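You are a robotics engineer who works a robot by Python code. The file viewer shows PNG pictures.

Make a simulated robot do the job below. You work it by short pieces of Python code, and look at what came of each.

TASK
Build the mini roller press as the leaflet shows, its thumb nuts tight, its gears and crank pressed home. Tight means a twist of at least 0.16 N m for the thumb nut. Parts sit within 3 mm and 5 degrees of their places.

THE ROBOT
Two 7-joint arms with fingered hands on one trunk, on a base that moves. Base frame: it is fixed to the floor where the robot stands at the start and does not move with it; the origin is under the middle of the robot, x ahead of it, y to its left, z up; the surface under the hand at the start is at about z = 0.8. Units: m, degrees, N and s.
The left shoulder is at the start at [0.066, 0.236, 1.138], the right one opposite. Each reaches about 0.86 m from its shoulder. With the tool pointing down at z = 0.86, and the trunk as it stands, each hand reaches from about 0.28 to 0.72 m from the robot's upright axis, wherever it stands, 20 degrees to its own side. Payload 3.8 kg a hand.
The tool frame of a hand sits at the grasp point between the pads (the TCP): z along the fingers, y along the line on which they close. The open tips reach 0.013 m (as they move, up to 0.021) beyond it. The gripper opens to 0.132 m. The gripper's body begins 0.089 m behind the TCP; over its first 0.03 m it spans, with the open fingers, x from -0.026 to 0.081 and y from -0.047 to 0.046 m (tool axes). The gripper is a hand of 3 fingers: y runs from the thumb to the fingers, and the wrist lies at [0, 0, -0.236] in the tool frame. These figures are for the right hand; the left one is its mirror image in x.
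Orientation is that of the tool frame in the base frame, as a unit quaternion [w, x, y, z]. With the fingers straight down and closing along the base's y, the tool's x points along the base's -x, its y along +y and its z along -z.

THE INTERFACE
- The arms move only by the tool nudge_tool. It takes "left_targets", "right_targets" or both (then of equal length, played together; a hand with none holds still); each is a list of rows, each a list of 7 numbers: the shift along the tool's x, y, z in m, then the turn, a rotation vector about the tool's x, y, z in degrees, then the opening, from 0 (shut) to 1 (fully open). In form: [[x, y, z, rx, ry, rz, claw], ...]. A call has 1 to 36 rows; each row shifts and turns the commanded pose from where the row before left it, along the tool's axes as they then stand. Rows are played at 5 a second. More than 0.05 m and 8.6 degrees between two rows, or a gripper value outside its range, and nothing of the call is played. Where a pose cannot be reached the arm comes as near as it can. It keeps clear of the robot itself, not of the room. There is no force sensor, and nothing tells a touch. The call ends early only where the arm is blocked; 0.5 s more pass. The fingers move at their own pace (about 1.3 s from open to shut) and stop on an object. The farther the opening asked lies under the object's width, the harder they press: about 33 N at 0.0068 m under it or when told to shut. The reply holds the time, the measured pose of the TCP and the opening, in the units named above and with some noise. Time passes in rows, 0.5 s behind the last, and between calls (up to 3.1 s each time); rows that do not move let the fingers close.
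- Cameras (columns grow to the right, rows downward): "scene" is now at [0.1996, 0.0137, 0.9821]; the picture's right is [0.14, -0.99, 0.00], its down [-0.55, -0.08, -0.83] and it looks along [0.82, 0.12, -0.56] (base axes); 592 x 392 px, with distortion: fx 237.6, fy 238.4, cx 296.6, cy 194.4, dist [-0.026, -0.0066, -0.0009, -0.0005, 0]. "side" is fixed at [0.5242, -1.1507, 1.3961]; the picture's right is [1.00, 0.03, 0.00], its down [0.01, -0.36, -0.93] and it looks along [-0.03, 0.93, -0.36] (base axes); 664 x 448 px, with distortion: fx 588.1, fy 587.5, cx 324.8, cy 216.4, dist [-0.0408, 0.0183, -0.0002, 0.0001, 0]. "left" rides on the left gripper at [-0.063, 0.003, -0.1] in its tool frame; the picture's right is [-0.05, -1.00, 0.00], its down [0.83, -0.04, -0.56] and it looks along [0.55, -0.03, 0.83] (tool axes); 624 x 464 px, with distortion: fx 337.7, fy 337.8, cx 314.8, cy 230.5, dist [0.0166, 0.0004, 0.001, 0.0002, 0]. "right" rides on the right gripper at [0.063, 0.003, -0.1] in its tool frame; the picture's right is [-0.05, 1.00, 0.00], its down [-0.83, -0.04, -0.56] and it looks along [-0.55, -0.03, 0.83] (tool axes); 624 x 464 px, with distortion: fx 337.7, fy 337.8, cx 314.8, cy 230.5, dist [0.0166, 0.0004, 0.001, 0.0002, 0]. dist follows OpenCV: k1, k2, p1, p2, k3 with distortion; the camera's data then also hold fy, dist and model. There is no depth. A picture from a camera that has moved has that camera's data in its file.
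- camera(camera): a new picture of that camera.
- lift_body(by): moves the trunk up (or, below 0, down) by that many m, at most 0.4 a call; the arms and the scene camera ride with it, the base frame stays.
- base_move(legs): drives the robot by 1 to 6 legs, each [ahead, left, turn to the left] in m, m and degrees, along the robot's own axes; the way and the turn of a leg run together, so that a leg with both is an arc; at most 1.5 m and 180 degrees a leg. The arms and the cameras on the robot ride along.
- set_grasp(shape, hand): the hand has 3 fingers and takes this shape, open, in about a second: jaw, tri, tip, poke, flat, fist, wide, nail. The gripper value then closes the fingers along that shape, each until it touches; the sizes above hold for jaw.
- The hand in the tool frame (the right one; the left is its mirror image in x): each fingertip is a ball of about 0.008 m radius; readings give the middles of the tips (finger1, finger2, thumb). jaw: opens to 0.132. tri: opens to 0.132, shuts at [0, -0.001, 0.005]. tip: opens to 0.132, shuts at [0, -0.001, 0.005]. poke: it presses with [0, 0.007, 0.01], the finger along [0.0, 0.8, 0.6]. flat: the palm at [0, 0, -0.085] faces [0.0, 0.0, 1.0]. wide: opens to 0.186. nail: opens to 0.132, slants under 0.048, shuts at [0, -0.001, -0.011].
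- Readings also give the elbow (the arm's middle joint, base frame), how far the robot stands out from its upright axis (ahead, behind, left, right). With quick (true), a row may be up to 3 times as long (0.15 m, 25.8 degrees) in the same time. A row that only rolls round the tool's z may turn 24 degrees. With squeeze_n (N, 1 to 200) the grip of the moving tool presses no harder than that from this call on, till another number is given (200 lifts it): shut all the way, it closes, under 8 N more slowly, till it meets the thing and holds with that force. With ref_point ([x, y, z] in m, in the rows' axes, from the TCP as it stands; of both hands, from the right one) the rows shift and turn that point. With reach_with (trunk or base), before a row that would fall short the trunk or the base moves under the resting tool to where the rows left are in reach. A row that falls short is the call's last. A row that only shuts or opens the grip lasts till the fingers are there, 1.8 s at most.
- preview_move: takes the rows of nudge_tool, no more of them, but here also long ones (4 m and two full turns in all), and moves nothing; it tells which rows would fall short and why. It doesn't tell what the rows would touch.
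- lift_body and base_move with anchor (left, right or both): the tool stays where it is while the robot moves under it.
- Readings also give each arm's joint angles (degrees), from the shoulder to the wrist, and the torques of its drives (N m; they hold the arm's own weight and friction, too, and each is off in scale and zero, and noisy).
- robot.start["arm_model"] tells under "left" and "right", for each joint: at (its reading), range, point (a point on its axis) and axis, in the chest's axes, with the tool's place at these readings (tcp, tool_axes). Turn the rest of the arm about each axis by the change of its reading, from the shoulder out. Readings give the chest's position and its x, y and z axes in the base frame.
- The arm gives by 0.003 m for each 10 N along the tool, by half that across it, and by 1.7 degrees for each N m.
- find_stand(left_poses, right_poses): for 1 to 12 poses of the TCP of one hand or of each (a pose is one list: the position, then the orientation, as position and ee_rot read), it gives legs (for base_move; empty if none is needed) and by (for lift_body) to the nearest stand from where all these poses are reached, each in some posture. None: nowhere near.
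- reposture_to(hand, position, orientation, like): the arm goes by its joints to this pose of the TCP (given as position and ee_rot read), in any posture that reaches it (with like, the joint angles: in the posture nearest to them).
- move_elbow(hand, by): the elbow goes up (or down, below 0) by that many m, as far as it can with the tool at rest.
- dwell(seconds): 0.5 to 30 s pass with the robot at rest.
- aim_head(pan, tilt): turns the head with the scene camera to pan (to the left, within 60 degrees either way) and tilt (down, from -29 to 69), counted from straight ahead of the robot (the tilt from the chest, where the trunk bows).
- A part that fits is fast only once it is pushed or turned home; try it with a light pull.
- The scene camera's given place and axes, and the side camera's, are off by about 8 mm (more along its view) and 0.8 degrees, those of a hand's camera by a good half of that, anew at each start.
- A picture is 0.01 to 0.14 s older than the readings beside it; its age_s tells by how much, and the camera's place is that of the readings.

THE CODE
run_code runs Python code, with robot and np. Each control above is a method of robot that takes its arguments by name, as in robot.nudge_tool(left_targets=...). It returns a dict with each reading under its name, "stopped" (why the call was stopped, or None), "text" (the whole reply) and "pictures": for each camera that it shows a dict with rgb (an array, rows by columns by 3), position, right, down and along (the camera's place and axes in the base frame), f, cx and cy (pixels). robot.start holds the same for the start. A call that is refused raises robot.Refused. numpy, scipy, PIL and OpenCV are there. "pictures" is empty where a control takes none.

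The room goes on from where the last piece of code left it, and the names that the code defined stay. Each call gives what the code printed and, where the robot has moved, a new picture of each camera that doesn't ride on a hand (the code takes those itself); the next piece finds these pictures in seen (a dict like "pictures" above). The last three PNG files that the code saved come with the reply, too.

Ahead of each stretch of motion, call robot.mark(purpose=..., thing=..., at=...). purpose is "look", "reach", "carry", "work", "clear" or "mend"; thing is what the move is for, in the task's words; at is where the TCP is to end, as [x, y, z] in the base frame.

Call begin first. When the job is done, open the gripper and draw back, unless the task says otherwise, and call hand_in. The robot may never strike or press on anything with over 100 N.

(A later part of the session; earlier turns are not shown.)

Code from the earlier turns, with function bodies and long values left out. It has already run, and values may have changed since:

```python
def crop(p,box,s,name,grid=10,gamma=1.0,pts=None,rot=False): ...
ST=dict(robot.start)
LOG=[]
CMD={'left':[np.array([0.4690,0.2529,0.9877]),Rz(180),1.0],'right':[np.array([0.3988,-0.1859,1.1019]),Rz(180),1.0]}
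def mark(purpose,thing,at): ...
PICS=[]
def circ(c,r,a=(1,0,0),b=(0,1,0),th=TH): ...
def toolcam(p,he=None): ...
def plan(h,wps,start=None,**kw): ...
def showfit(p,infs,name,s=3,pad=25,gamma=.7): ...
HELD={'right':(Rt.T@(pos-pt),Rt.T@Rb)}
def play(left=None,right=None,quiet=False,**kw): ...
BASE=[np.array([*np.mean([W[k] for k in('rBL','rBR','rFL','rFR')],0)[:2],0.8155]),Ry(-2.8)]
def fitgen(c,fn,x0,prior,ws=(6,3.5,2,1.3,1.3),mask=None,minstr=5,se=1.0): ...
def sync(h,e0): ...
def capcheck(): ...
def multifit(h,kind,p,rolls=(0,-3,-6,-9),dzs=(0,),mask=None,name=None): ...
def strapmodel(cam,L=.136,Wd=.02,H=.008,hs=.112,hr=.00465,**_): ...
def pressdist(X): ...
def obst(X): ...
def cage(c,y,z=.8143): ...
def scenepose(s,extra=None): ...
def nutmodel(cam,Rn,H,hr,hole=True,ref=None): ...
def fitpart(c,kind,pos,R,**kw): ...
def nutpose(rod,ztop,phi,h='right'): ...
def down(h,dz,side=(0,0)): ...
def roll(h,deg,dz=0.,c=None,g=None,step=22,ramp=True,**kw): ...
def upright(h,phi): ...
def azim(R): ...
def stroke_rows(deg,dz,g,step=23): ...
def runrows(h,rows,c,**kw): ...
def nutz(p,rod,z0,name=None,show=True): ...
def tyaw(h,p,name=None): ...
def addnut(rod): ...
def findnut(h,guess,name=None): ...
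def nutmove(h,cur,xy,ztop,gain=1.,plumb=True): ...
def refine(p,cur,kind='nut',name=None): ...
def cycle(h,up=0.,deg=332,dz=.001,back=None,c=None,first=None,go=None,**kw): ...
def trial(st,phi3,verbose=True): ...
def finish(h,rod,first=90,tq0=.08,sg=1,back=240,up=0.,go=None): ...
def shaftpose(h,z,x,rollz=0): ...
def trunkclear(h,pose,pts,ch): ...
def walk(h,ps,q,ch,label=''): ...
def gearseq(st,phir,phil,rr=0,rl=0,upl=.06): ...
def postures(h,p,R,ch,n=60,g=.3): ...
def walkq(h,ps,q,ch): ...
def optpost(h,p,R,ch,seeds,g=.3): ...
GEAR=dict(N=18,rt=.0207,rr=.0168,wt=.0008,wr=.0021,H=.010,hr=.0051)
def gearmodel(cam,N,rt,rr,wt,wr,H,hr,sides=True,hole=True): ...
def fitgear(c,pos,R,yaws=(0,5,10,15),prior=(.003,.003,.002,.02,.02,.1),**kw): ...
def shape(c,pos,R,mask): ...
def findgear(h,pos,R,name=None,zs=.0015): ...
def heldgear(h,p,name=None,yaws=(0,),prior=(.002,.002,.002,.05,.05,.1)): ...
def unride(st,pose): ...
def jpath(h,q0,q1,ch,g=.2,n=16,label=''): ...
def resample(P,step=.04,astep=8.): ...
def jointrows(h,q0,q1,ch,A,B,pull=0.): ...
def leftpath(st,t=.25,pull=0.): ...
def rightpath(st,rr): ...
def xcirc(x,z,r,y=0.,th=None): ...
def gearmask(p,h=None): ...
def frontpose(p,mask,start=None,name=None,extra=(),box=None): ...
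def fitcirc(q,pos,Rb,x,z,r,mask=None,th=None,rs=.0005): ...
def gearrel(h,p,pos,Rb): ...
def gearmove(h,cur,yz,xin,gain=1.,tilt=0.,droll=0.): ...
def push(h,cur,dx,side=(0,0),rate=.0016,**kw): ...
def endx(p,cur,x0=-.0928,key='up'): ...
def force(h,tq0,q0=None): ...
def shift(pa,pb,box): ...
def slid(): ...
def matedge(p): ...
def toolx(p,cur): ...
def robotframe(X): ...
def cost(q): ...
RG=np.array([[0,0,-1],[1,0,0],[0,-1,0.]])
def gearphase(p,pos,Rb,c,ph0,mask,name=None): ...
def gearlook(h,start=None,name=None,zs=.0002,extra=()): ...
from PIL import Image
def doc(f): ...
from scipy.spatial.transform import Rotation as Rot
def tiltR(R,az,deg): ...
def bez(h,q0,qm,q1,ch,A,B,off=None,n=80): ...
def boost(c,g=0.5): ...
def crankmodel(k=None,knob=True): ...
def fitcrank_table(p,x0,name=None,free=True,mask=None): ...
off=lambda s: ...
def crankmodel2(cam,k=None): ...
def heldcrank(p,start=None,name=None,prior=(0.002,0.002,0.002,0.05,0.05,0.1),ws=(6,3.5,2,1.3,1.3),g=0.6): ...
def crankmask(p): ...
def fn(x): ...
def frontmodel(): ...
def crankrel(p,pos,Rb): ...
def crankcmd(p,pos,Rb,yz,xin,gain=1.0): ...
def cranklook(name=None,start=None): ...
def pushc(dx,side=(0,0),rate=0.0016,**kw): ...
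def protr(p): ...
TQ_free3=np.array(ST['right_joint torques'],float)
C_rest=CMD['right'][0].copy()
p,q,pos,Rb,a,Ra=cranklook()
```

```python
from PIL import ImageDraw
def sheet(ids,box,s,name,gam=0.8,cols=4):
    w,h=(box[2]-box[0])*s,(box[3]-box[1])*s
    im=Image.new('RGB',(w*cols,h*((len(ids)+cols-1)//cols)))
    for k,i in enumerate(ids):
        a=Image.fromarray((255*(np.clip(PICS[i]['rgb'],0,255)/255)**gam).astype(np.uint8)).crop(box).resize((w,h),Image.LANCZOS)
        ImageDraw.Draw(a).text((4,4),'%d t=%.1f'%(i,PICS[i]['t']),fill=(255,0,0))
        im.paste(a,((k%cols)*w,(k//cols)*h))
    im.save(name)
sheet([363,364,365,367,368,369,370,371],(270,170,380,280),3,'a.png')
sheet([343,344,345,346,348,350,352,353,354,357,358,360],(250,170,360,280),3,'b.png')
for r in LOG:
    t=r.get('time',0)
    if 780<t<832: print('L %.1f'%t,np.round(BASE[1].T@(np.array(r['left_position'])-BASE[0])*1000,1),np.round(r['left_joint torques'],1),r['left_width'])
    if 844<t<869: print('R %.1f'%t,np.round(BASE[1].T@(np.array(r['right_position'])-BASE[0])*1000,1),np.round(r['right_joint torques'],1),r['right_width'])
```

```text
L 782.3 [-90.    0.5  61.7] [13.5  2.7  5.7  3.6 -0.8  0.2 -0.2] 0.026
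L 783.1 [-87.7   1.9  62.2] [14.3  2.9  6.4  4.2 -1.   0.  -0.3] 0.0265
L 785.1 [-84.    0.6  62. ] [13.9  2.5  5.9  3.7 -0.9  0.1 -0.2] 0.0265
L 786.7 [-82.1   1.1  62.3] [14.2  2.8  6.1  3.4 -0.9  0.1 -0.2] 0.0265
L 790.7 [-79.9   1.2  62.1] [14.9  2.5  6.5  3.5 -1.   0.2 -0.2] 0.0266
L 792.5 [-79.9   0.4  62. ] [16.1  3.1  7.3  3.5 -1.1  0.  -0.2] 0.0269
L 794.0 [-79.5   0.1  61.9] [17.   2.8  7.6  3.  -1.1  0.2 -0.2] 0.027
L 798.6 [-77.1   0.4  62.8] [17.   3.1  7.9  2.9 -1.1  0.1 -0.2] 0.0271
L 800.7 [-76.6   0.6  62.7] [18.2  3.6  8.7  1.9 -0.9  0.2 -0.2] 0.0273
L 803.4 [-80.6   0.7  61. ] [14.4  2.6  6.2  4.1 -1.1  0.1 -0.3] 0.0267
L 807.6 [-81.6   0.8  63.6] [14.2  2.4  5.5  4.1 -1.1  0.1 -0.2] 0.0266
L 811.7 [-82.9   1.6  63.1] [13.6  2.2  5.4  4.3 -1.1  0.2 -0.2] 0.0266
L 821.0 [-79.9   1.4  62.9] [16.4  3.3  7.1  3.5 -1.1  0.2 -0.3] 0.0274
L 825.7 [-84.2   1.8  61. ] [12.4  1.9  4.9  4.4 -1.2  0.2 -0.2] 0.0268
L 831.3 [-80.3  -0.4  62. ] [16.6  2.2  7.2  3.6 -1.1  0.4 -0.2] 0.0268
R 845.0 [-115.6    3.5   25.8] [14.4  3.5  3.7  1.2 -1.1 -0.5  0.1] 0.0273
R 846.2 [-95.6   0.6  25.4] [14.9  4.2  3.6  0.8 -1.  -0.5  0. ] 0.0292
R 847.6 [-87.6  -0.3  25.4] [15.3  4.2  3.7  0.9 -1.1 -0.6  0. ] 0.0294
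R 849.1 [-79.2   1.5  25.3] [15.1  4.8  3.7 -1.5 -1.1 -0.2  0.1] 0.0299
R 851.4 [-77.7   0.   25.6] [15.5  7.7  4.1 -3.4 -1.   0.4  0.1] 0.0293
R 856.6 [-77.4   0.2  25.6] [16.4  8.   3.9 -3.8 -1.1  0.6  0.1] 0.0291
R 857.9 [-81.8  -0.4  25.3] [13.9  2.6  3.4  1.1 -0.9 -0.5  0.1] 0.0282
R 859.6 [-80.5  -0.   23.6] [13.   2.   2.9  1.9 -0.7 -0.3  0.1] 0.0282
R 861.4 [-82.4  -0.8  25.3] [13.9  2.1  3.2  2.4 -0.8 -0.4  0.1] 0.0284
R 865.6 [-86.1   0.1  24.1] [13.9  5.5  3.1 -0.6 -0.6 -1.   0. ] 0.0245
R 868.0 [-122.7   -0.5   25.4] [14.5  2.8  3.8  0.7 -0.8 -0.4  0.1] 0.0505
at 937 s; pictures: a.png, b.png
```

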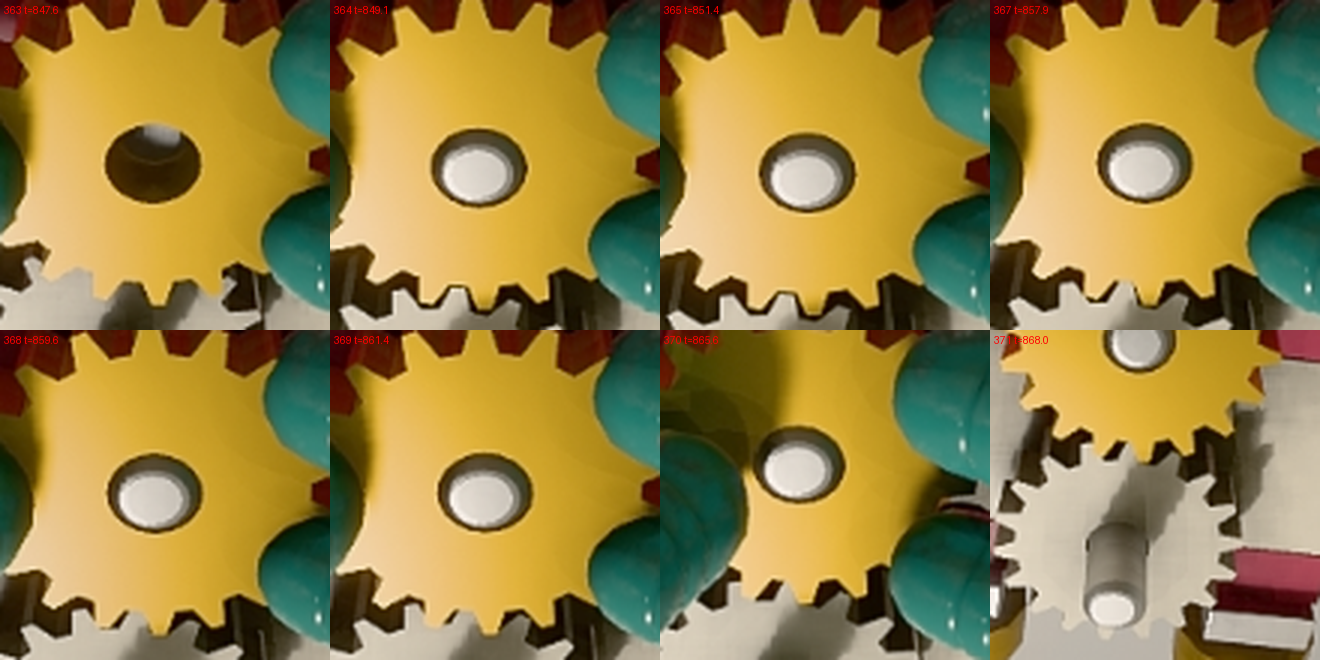

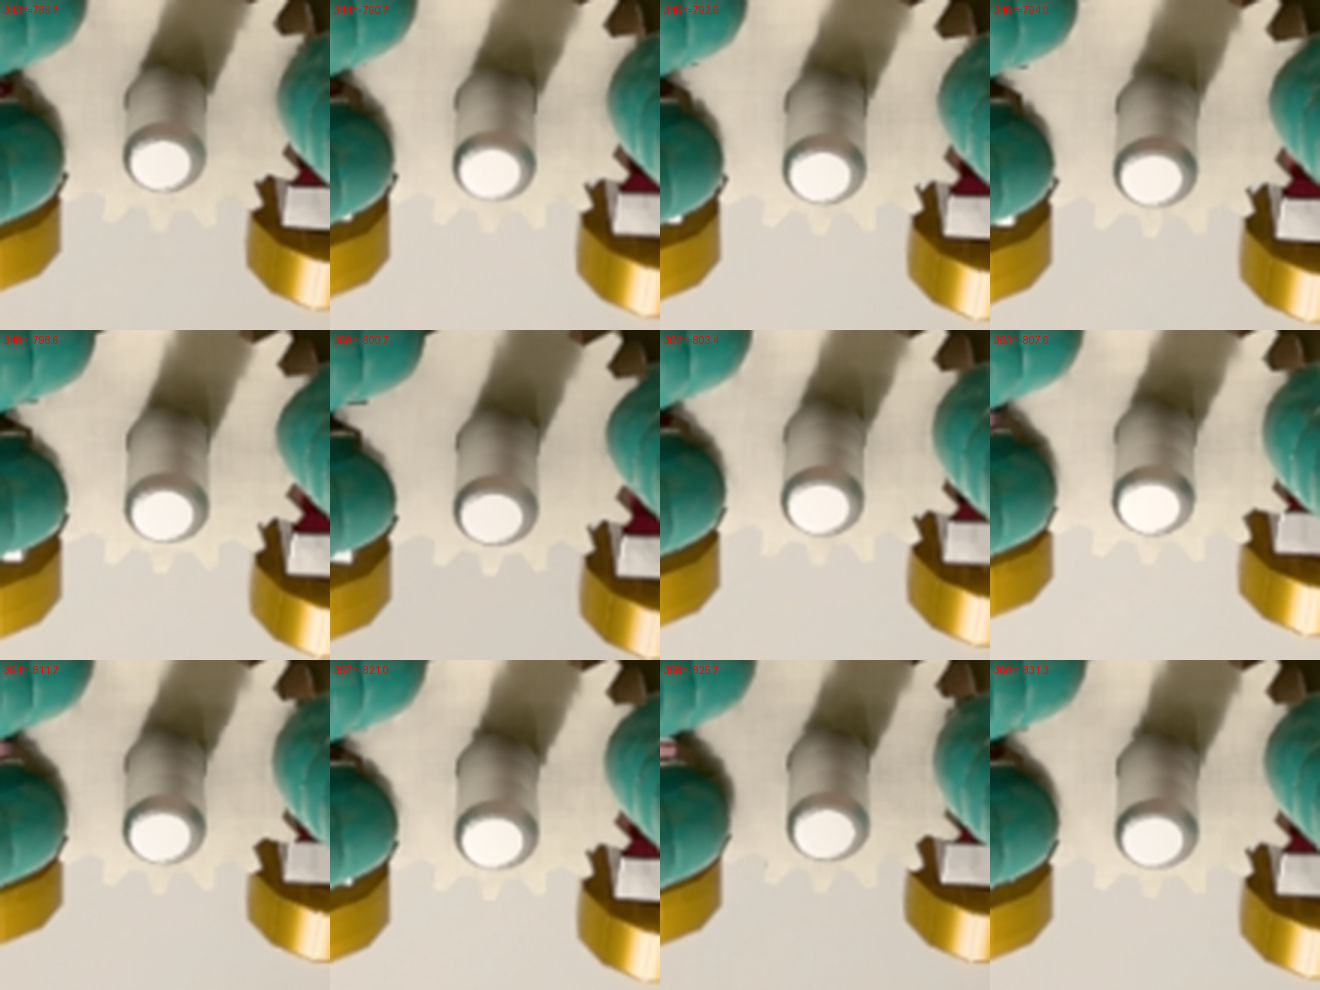

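```python
ids=[i for i,pp in enumerate(PICS) if pp.get('cam')=='right' and pp.get('t',0)>895]
print([(i,round(PICS[i]['t'],1)) for i in ids])
def gears2(i,name=None):
    pp=PICS[i]; keep=HELD['right']
    import io,contextlib
    with contextlib.redirect_stdout(io.StringIO()):
        heldcrank(pp,g=0.8); m=crankmask(pp); q,pos,Rb,inf=frontpose(pp,m)
    out=[]
    for key,c0,ph0 in (('w',np.array([-0.0767,0.00035,0.0639]),10),('b',np.array([-0.0768,-0.0005,0.0258]),1)):
        qq=boost(q,0.55)
        best=None
        for x0 in ((0,-0.002,-0.004) if key=='w' else (0,)):
          for d in (0,-2,2):
            def fn(v):
                R=Rot.from_euler('x',ph0+d+np.degrees(v[3]),degrees=True).as_matrix()@RG
                X,T=gearmodel(np.zeros(3),**GEAR,sides=False,hole=False)
                return (X@R.T+c0+[x0,0,0]+v[:3])@Rb.T+pos,T@R.T@Rb.T
            v,inf=fitgen(qq,fn,np.zeros(4),np.array([0.003,0.0004,0.00015,0.05]),ws=(2.5,1.8,1.3,1.3),mask=m,minstr=2.5)
            sc=inf['inl']*inf['n']
            if best is None or sc>best[0]: best=(sc,c0+[x0,0,0]+v[:3],ph0+d+np.degrees(v[3]),inf)
        out.append(best)
        print(i,key,np.round(best[1]*1000,2),'phase %.1f inl %.2f n %d'%(best[2],best[3]['inl'],best[3]['n']),end=' | ')
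    print()
    if name: showfit(pp,[b[3] for b in out],name,s=6,pad=10,gamma=0.5)
    HELD['right']=keep
keep0=HELD['right']
for i in ids: gears2(i,'a.png' if i==ids[-1] else None)
HELD['right']=keep0
```

```text
[(386, 896.0), (387, 897.3), (388, 898.9), (389, 904.4), (390, 909.5), (391, 910.4), (393, 912.7), (395, 917.6), (396, 918.7), (397, 920.3), (398, 923.4), (399, 925.5), (400, 928.0), (402, 929.1), (404, 929.9), (406, 937.3)]
386 w [-76.97   0.13  63.91] phase 9.5 inl 1.00 n 37 | 386 b [-77.08  -1.28  25.76] phase 0.5 inl 0.91 n 68 | 
387 w [-76.58   0.36  63.91] phase 9.8 inl 0.96 n 26 | 387 b [-75.86  -0.85  25.84] phase 1.1 inl 0.89 n 72 | 
388 w [-76.52   0.54  63.91] phase 9.9 inl 0.92 n 24 | 388 b [-75.81  -0.85  25.83] phase 1.1 inl 0.94 n 81 | 
389 w [-76.71   0.45  63.9 ] phase 11.1 inl 0.83 n 12 | 389 b [-76.28  -0.62  25.79] phase 1.0 inl 0.96 n 76 | 
390 w [-76.66   0.63  63.91] phase 10.4 inl 0.77 n 13 | 390 b [-75.88  -0.75  25.84] phase 1.0 inl 0.97 n 87 | 
391 w [-76.12   0.57  63.9 ] phase 11.9 inl 0.53 n 17 | 391 b [-75.96  -0.56  25.81] phase 0.9 inl 0.95 n 87 | 
393 w [-78.79   0.54  63.93] phase 10.6 inl 0.63 n 19 | 393 b [-76.07  -0.63  25.78] phase 1.1 inl 0.91 n 82 | 
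395 w [-79.25   0.74  63.93] phase 10.1 inl 0.87 n 30 | 395 b [-76.03  -0.7   25.75] phase 1.0 inl 0.88 n 73 | 
396 w [-79.58   0.72  63.93] phase 10.0 inl 0.90 n 30 | 396 b [-75.97  -0.78  25.83] phase 1.1 inl 0.82 n 74 | 
397 w [-79.09   0.6   63.93] phase 10.4 inl 0.90 n 20 | 397 b [-75.83  -0.75  25.77] phase 1.1 inl 0.93 n 81 | 
398 w [-77.16   0.52  63.92] phase 9.7 inl 0.69 n 13 | 398 b [-75.86  -0.85  25.85] phase 1.1 inl 0.93 n 87 | 
399 w [-76.49   0.29  63.91] phase 10.1 inl 0.91 n 23 | 399 b [-75.62  -1.02  25.87] phase 1.1 inl 0.93 n 84 | 
400 w [-76.04   0.4   63.9 ] phase 9.9 inl 0.65 n 17 | 400 b [-75.56  -0.91  25.83] phase 1.0 inl 0.96 n 85 | 
402 w [-76.49   0.46  63.9 ] phase 9.8 inl 0.62 n 13 | 402 b [-75.66  -0.78  25.86] phase 1.1 inl 0.95 n 85 | 
404 w [-76.4    0.39  63.9 ] phase 10.7 inl 0.67 n 12 | 404 b [-75.95  -0.57  25.81] phase 1.0 inl 0.93 n 85 | 
406 w [-79.17   0.26  63.91] phase 9.2 inl 0.70 n 23 | 406 b [-76.07  -0.67  25.83] phase 1.2 inl 0.92 n 77 |
at 937 s; pictures: a.png
```

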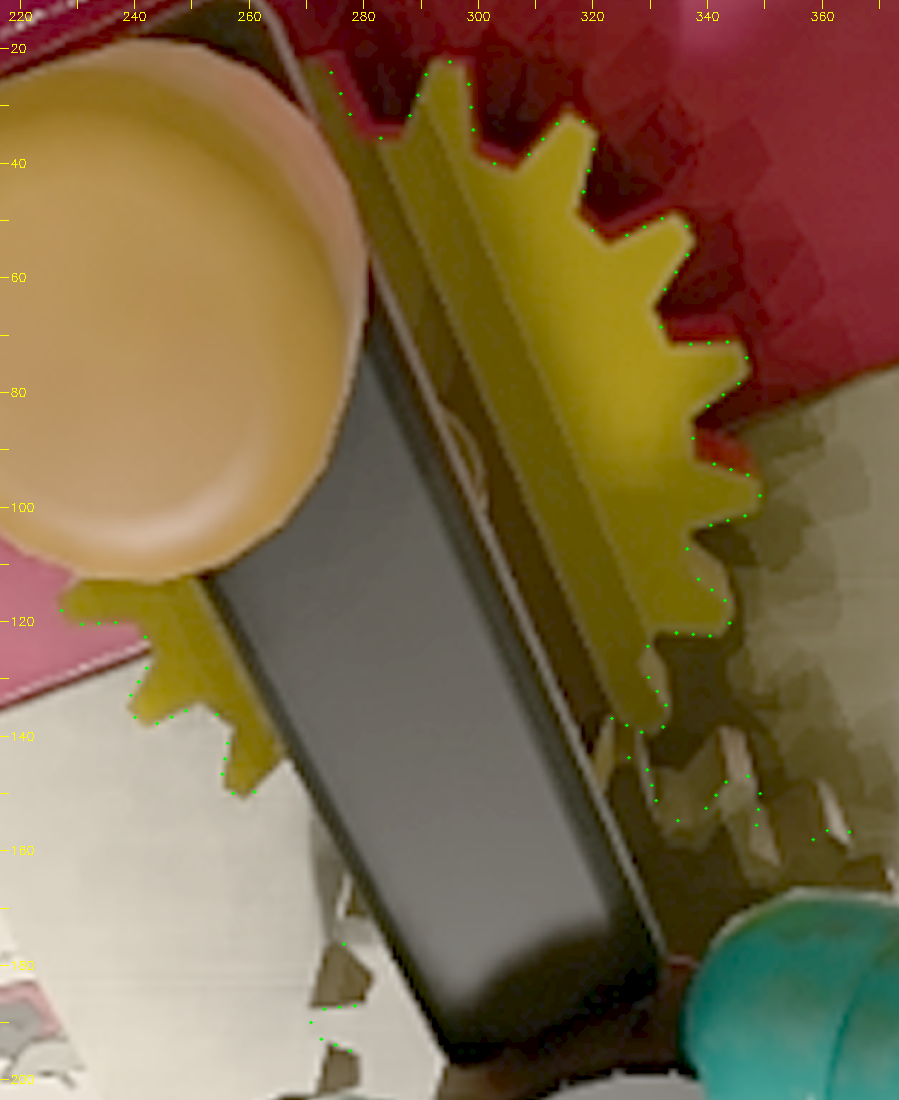

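```python
c=crankcmd(p,pos,Rb,np.array([0.0003,0.0642]),-0.0885,gain=0.6)
print(BASE[1].T@(c[0]-CMD['right'][0]), np.degrees(Rot.from_matrix(c[1]@CMD['right'][1].T).as_rotvec()))
P=plan('right',[(c[0],c[1],None)],step=0.0008,astep=0.8)
print(len(P))
play(right=P,squeeze_n=22)
force('right',TQ_free3)
p,q,pos,Rb,a,Ra=cranklook(); print(ST['right_fingertips'])
crop(p,(240,120,400,280),6,'a.png',gamma=0.6,grid=10)
```

```text
[-0.0024  0.0002 -0.0006] [ 1.6579 -0.6222  2.1494]
6
right t 939.0 pos [0.3455 0.1813 0.8777] err mm [-1.3  3.8 -3.9] rot err [-0.04 -0.13  0.21] w 0.0168 q [93.5, 17.6, -101.0, 76.8, -7.4, -98.0, 49.4] elb [0.1153, -0.0726, 1.0279] tq [13.27, 4.42, 3.29, 0.83, -0.61, -0.07, 0.09]
   force on press (N) [-0.2  0.5 -1.7]
crank in tool [-0.47  2.79  1.65] axis [-1.65 -2.74] arm deg -20.11 inl 0.72 n 142 sd [0.1  0.1  0.17 0.3  0.18 0.13]
press [0.45   0.1773 0.8166] [-2.42 -0.01 -0.22] inl 0.72 n 69 sd [0.34 0.17 0.5  2.61 7.83 2.87]
gear at [-77.95  -0.18  64.42] phase 9.9 inl 0.96 n 27
outer face [-102.38    0.31   64.02] inner [-88.39   0.02  64.32] axis dy,dz deg [-1.18  1.23] arm off plumb -0.88
[[0.0124, 0.0146, 0.0048], [-0.0127, 0.0138, 0.0039], [-0.0005, -0.0136, 0.0027]]
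at 940 s; pictures: scene, side, a.png
```

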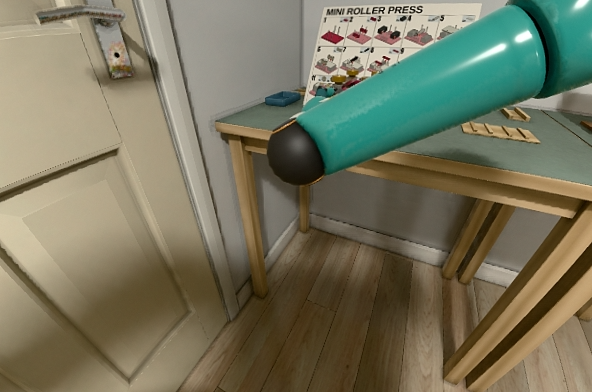

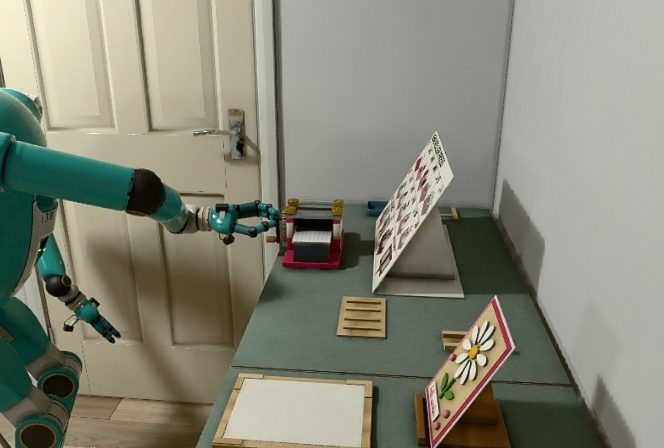

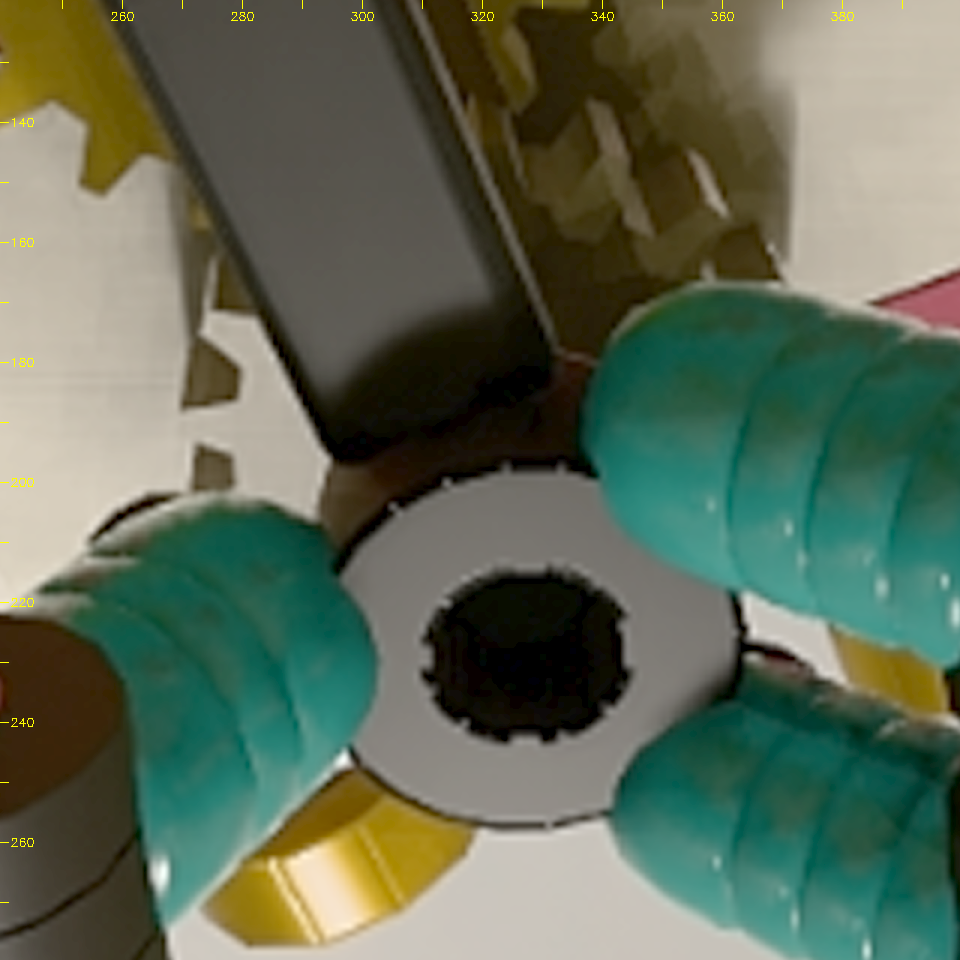

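```python
pushc(-0.0112,(0.0001,0.0007),rate=0.0025)
force('right',TQ_free3)
p,q,pos,Rb,a,Ra=cranklook(); PK7=p
crop(p,(240,120,400,280),6,'a.png',gamma=0.6,grid=10)
```

```text
right t 944.1 pos [0.3344 0.1823 0.8785] err mm [-1.2  4.2 -3.8] rot err [-0.12  0.02  0.32] w 0.0168 q [93.4, 17.6, -100.8, 78.9, -7.5, -100.1, 48.9] elb [0.1163, -0.0747, 1.0293] tq [14.65, 5.12, 4.16, 0.84, -0.93, -0.47, 0.06]
   force on press (N) [-0.5 -0.2  0.5]
crank in tool [-0.59  2.75  2.13] axis [-1.   -2.48] arm deg -20.12 inl 0.79 n 143 sd [0.12 0.1  0.2  0.32 0.17 0.15]
press [0.4506 0.1783 0.816 ] [-2.35 -0.16 -0.23] inl 0.68 n 74 sd [0.4  0.2  0.51 2.69 8.08 3.11]
gear at [-77.84  -0.08  64.42] phase 9.7 inl 0.92 n 37
outer face [-112.68    0.51   65.01] inner [-98.68   0.35  65.11] axis dy,dz deg [-0.65  0.42] arm off plumb -0.88
at 944 s; pictures: scene, side, a.png
```

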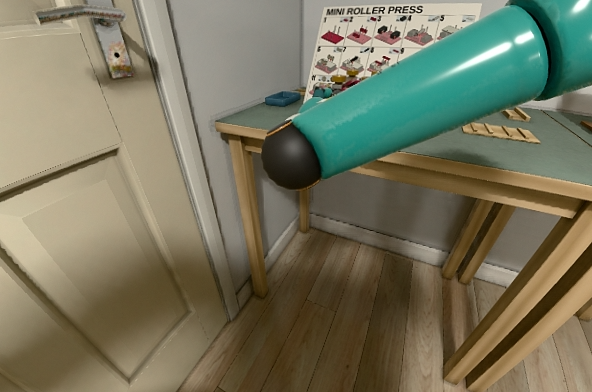

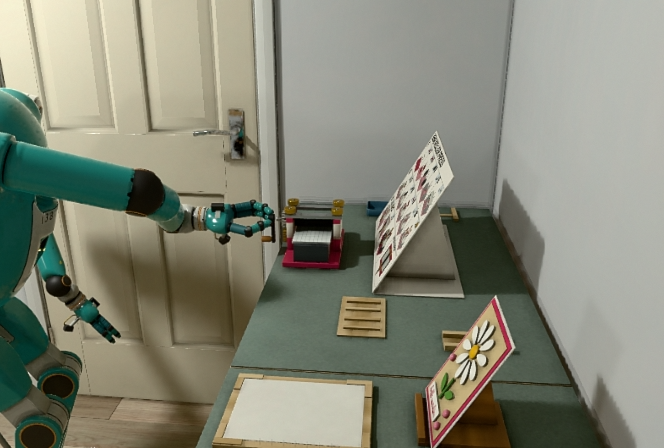

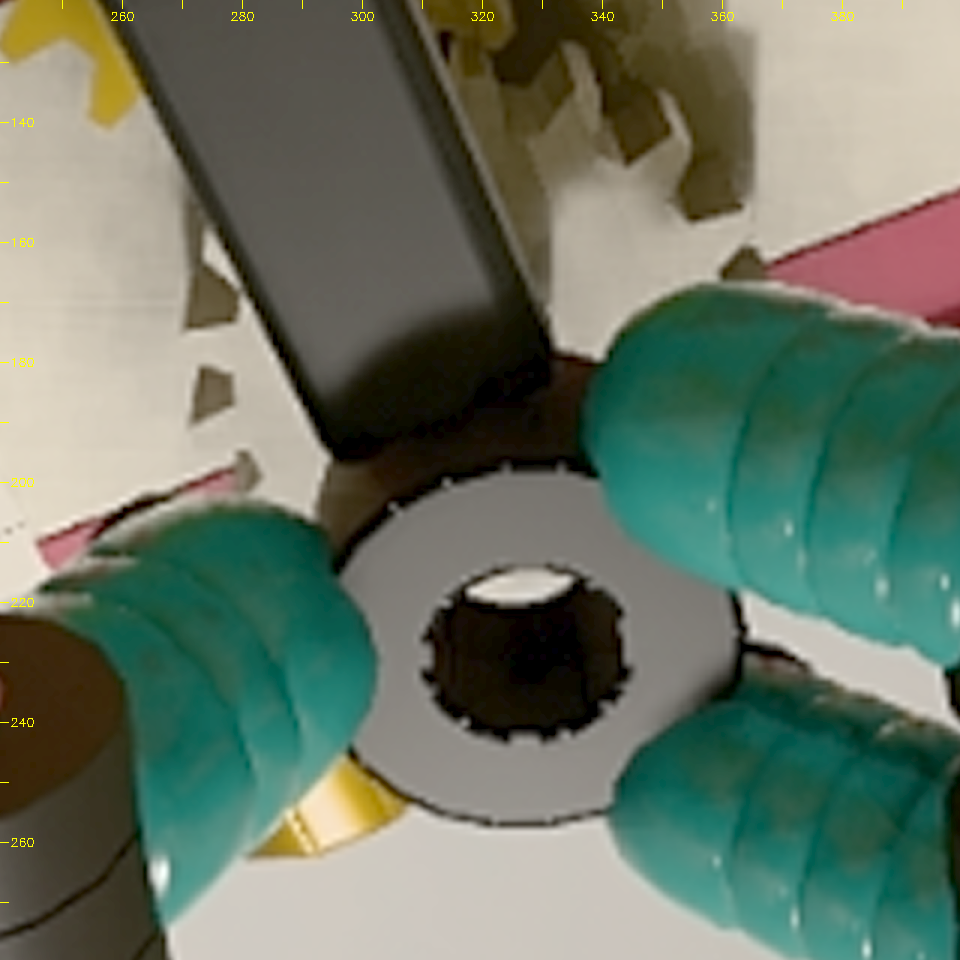

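```python
c=crankcmd(p,pos,Rb,np.array([0.0001,0.0638]),-0.0968,gain=0.7)
print(BASE[1].T@(c[0]-CMD['right'][0]), np.degrees(Rot.from_matrix(c[1]@CMD['right'][1].T).as_rotvec()))
play(right=plan('right',[(c[0],c[1],None)],step=0.0012))
p,q,pos,Rb,a,Ra=cranklook()
b=a-Ra[:,2]*0.014
TQ_f=np.array(ST['right_joint torques'],float)
if abs(b[1]-0.0001)<0.0008 and abs(b[2]-0.0641)<0.0008:
    pushc(0.009,(0.0001-b[1],0.0641-b[2]),rate=0.0018)
    force('right',TQ_f)
    p,q,pos,Rb,a,Ra=cranklook()
crop(p,(240,120,400,280),6,'a.png',gamma=0.6,grid=10)
```

```text
[ 0.0019 -0.0004 -0.0012] [0.6263 0.2663 0.4611]
right t 945.0 pos [0.3366 0.1814 0.8786] err mm [-0.9  3.8 -2.5] rot err [0.07 0.12 0.09] w 0.016 q [93.2, 18.1, -100.6, 79.3, -7.8, -99.4, 49.7] elb [0.1199, -0.074, 1.0308] tq [13.92, 4.47, 4.08, 1.28, -0.97, -0.3, 0.12]
crank in tool [-0.58  2.85  2.25] axis [-0.8  -2.32] arm deg -20.41 inl 0.73 n 142 sd [0.11 0.1  0.19 0.31 0.17 0.14]
press [0.4503 0.1789 0.8169] [-2.34  0.03 -0.26] inl 0.74 n 73 sd [0.37 0.18 0.5  2.72 7.9  3.03]
gear at [-77.72   0.22  64.45] phase 9.5 inl 0.73 n 30
outer face [-110.97   -0.31   64.11] inner [-96.97  -0.33  64.13] axis dy,dz deg [-0.1   0.06] arm off plumb -0.38
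right t 946.4 pos [0.3462 0.1809 0.8786] err mm [-0.3  3.2 -2.4] rot err [ 0.13 -0.    0.31] w 0.016 q [93.2, 18.1, -100.3, 77.5, -7.9, -97.6, 49.7] elb [0.1199, -0.074, 1.0308] tq [13.98, 4.43, 4.05, 0.84, -0.73, -0.25, 0.06]
   force on press (N) [ 1.1 -0.  -0.8]
crank in tool [-0.54  2.74  1.78] axis [-1.6  -2.25] arm deg -20.24 inl 0.70 n 142 sd [0.11 0.1  0.18 0.33 0.18 0.14]
press [0.4481 0.1793 0.8165] [-2.48  0.27 -0.24] inl 0.71 n 68 sd [0.34 0.18 0.49 2.51 7.6  2.75]
gear at [-76.38   0.34  63.95] phase 10.1 inl 0.86 n 28
outer face [-102.37    0.41   63.86] inner [-88.38   0.36  64.17] axis dy,dz deg [-0.18  1.24] arm off plumb -0.19
at 947 s; pictures: scene, side, a.png
```

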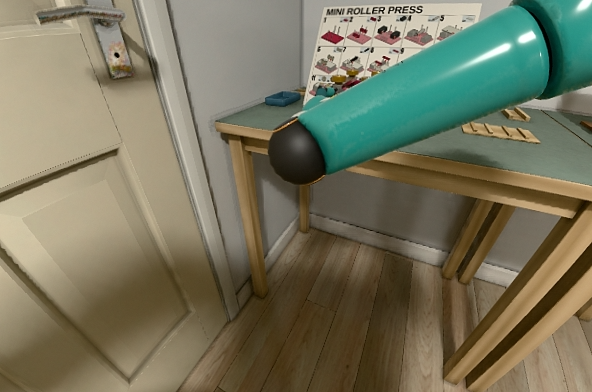

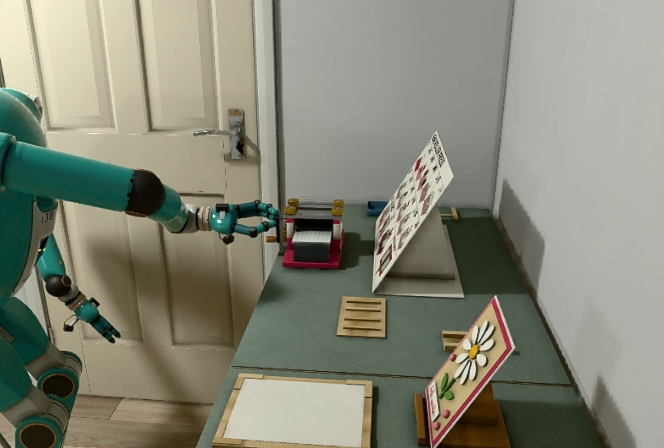

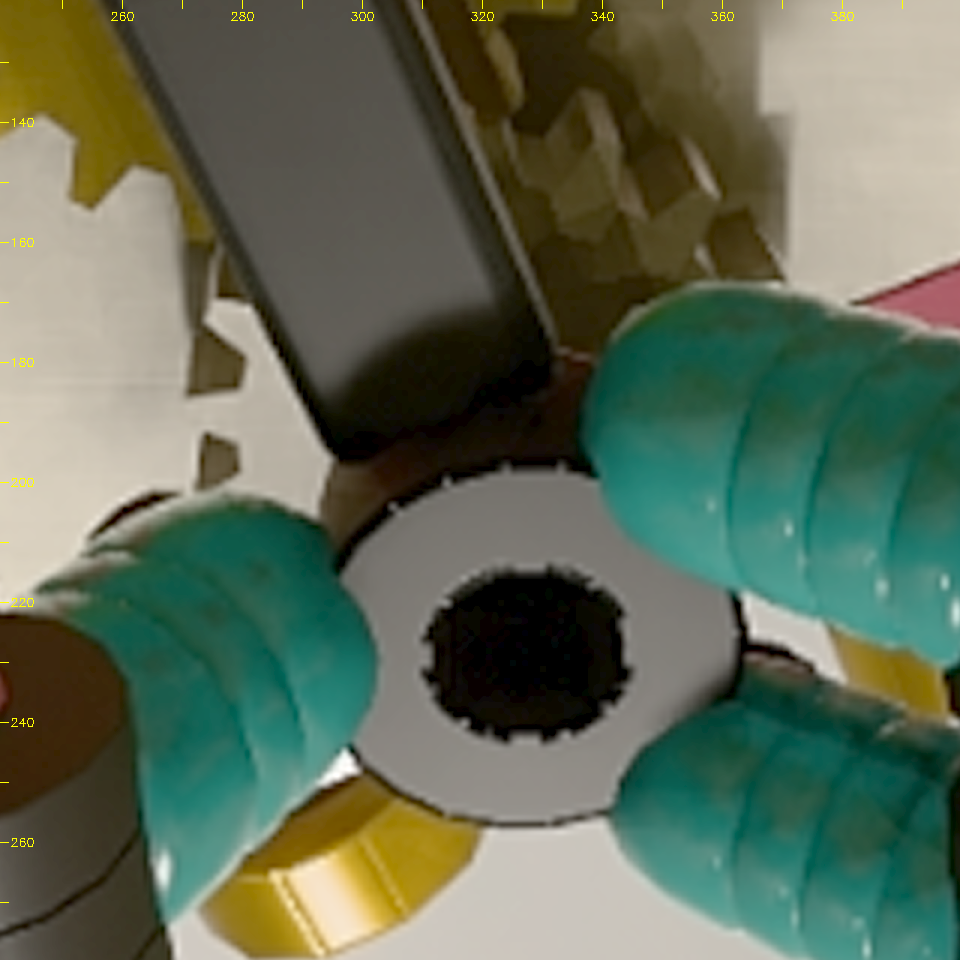

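```python
mark('work','crank',[0.3575,0.181,0.879])
C0_=CMD['right'][0].copy(); x0_=a[0]
p0,R0_,g=CMD['right']
d=list(np.linspace(0,0.0112,7)[1:])+list(0.0112+np.linspace(0,0.0100,9)[1:])
play(right=[(p0+BASE[1]@np.array([s,0,0]),R0_,g) for s in d])
force('right',TQ_f)
p,q,pos,Rb,a,Ra=cranklook(); protr(p); slid(); PK8=p
print(ST['right_fingertips'])
crop(p,(240,120,400,280),6,'a.png',gamma=0.6,grid=10)
```

```text
right t 950.0 pos [0.3585 0.18   0.8782] err mm [-9.2  3.3 -2.8] rot err [0.23 0.03 0.57] w 0.0163 q [94.1, 18.2, -101.1, 75.1, -6.9, -94.9, 50.7] elb [0.1212, -0.0774, 1.0326] tq [14.21, 9.92, 4.35, -4.66, -0.55, 0.57, 0.06]
   force on press (N) [20.1  3.4 -3.7]
crank in tool [-0.78  2.8   0.43] axis [-1.58 -3.87] arm deg -20.22 inl 0.77 n 142 sd [0.1  0.1  0.16 0.28 0.17 0.14]
press [0.4495 0.1783 0.8172] [-2.56  0.17 -0.14] inl 0.65 n 66 sd [0.31 0.16 0.46 2.42 7.31 2.47]
gear at [-76.4    0.49  63.92] phase 10.3 inl 0.92 n 12
outer face [-90.8    0.33  64.57] inner [-76.81  -0.02  64.69] axis dy,dz deg [-1.41  0.48] arm off plumb -0.04
shaft end stands out 0.85 mm (y 0.03 r 3.54) inl 0.77 n 30
   base slid (mm, x) -0.01 image dy -0.34
[[0.0122, 0.0131, 0.0037], [-0.0127, 0.0138, 0.0039], [0.0001, -0.0141, 0.0028]]
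at 950 s; pictures: scene, side, a.png
```

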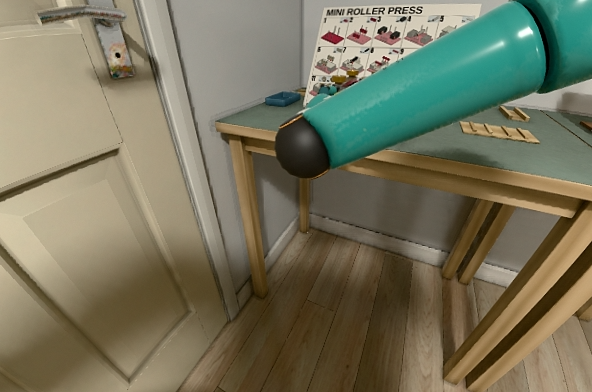

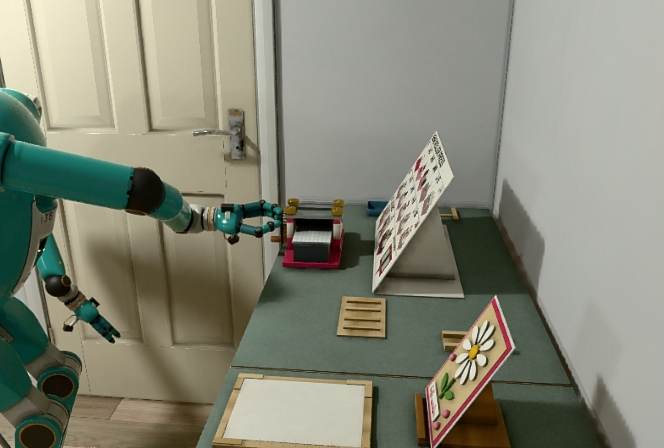

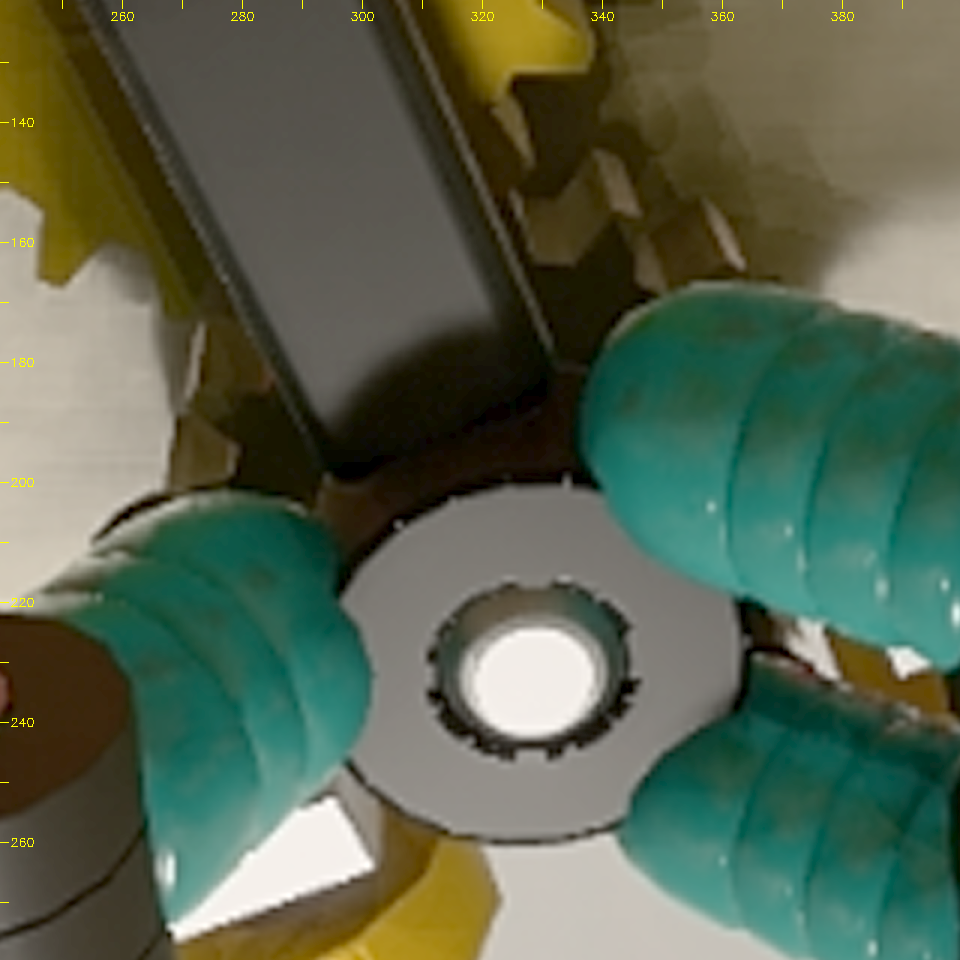

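```python
def protr2(p):
    c=toolcam(p); hp,hR=HELD['right']
    def fn(x):
        X,T=circ((0,x[1],x[0]),0.00356,th=np.radians(np.arange(0,360,12))); return X@hR.T+hp,T@hR.T
    best=None
    for z0 in (-0.004,-0.002,-0.001,0,0.001,0.002):
        x,i=fitgen(c,fn,np.array([z0,0]),np.array([0.002,0.0004]),ws=(2.0,1.5,1.2),minstr=15)
        sc=i['inl']*i['n']
        if best is None or sc>best[0]: best=(sc,x,i)
    print('shaft end stands out %.2f mm (y %.2f) inl %.2f n %d'%(*(best[1]*1000),best[2]['inl'],best[2]['n']))
protr2(p)
C_pr=CMD['right'][0].copy()
pushc(-0.0122,(0,0.0003),rate=0.002)
force('right',TQ_f)
p,q,pos,Rb,a,Ra=cranklook(); protr2(p); gears2(p['id'] if 'id' in p else len(PICS)-1)
crop(p,(240,120,400,280),6,'a.png',gamma=0.6,grid=10)
```

```text
shaft end stands out 0.67 mm (y 0.20) inl 0.77 n 30
right t 951.7 pos [0.3569 0.1808 0.8781] err mm [ 1.4  3.6 -3.2] rot err [ 0.15 -0.03 -0.02] w 0.0156 q [93.9, 18.4, -100.9, 76.0, -7.1, -95.9, 50.4] elb [0.1212, -0.075, 1.0296] tq [12.62, 3.33, 3.56, 2.19, -0.47, -0.26, 0.03]
   force on press (N) [-3.  -0.9 -1.8]
crank in tool [-0.7   3.05  1.92] axis [-1.3  -3.21] arm deg -20.44 inl 0.75 n 141 sd [0.1  0.11 0.17 0.29 0.17 0.15]
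press [0.4505 0.179  0.8167] [-2.48  0.09 -0.1 ] inl 0.76 n 66 sd [0.3  0.15 0.47 2.49 7.41 2.45]
gear at [-76.97   0.22  64.01] phase 15.9 inl 0.61 n 18
outer face [-91.22  -0.25  64.66] inner [-77.22  -0.51  64.76] axis dy,dz deg [-1.06  0.39] arm off plumb -0.38
shaft end stands out 0.35 mm (y 0.42) inl 0.87 n 30
414 w [-77.47   0.3   63.91] phase 10.1 inl 0.80 n 15 | 414 b [-75.56  -0.69  25.88] phase 1.0 inl 0.94 n 86 |
at 952 s; pictures: scene, side, a.png
```

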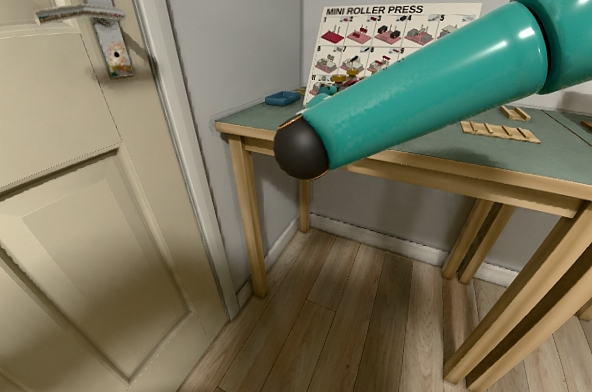

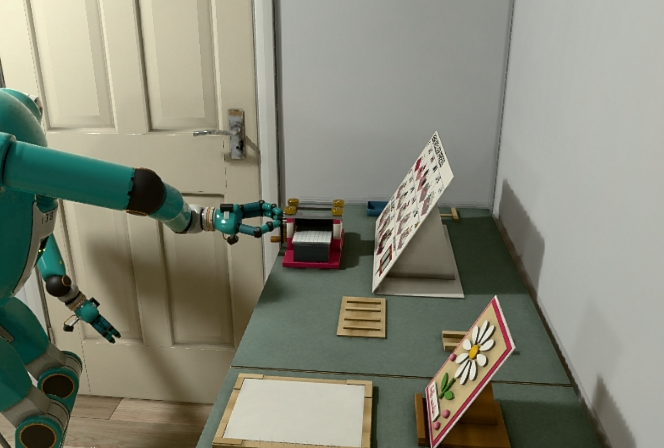

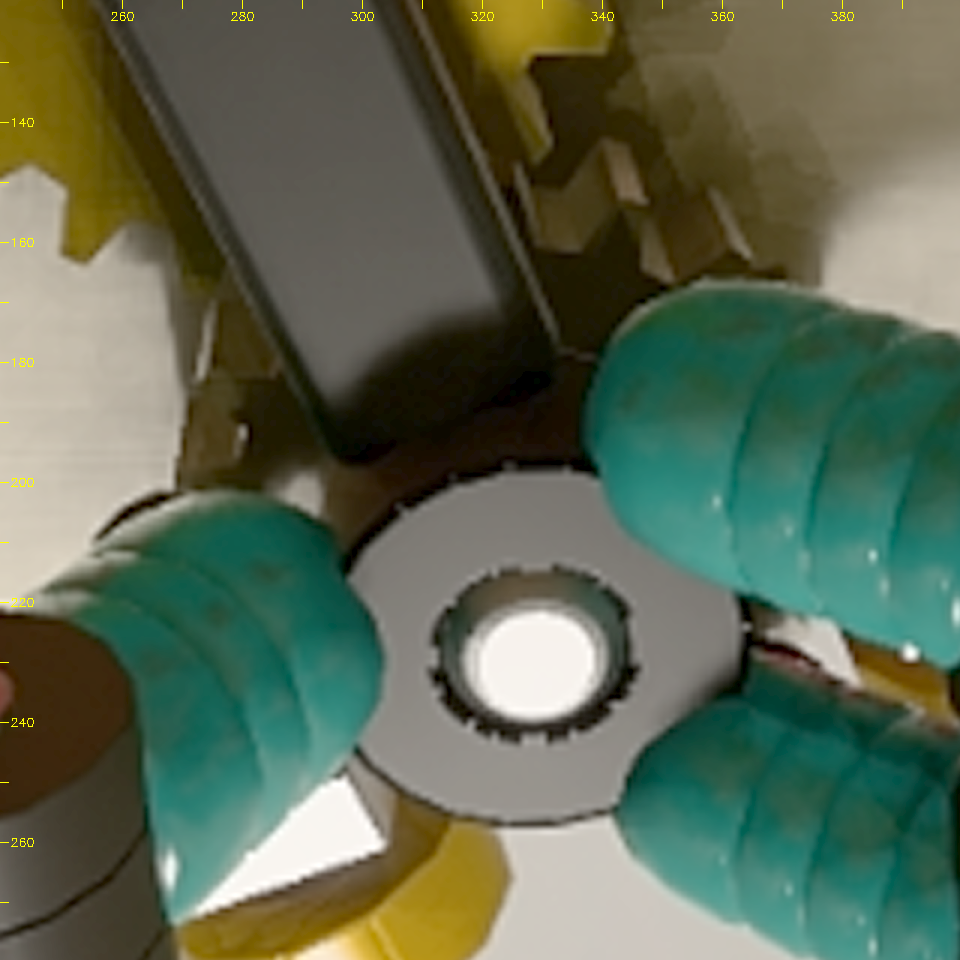

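```python
pushc(-0.002,(0,0.0004),rate=0.0007)
force('right',TQ_f)
p,q,pos,Rb,a,Ra=cranklook(); protr2(p); gears2(p['id'])
crop(p,(240,120,400,280),6,'a.png',gamma=0.6,grid=10)
```

```text
right t 956.2 pos [0.3537 0.1798 0.879 ] err mm [ 0.2  2.5 -2.7] rot err [0.15 0.1  0.17] w 0.0155 q [94.0, 18.4, -100.8, 76.5, -7.1, -96.4, 50.2] elb [0.1212, -0.075, 1.0296] tq [13.05, 2.39, 3.96, 2.3, -0.8, -0.26, 0.02]
   force on press (N) [-3.9 -0.3 -0.7]
crank in tool [-0.56  3.19  2.04] axis [-1.35 -3.21] arm deg -20.90 inl 0.71 n 141 sd [0.11 0.11 0.19 0.31 0.17 0.15]
press [0.4501 0.1801 0.8175] [-2.41 -0.02 -0.13] inl 0.72 n 67 sd [0.31 0.16 0.52 2.79 8.07 2.54]
gear at [-77.37   0.05  64.19] phase 8.2 inl 0.67 n 15
outer face [-93.21  -0.21  64.69] inner [-79.22  -0.48  64.74] axis dy,dz deg [-1.1   0.22] arm off plumb -0.99
shaft end stands out 0.92 mm (y 0.33) inl 0.77 n 30
415 w [-79.47   0.15  63.89] phase 10.1 inl 0.71 n 17 | 415 b [-75.5   -0.66  25.85] phase 1.0 inl 0.95 n 81 |
at 957 s; pictures: scene, side, a.png
```

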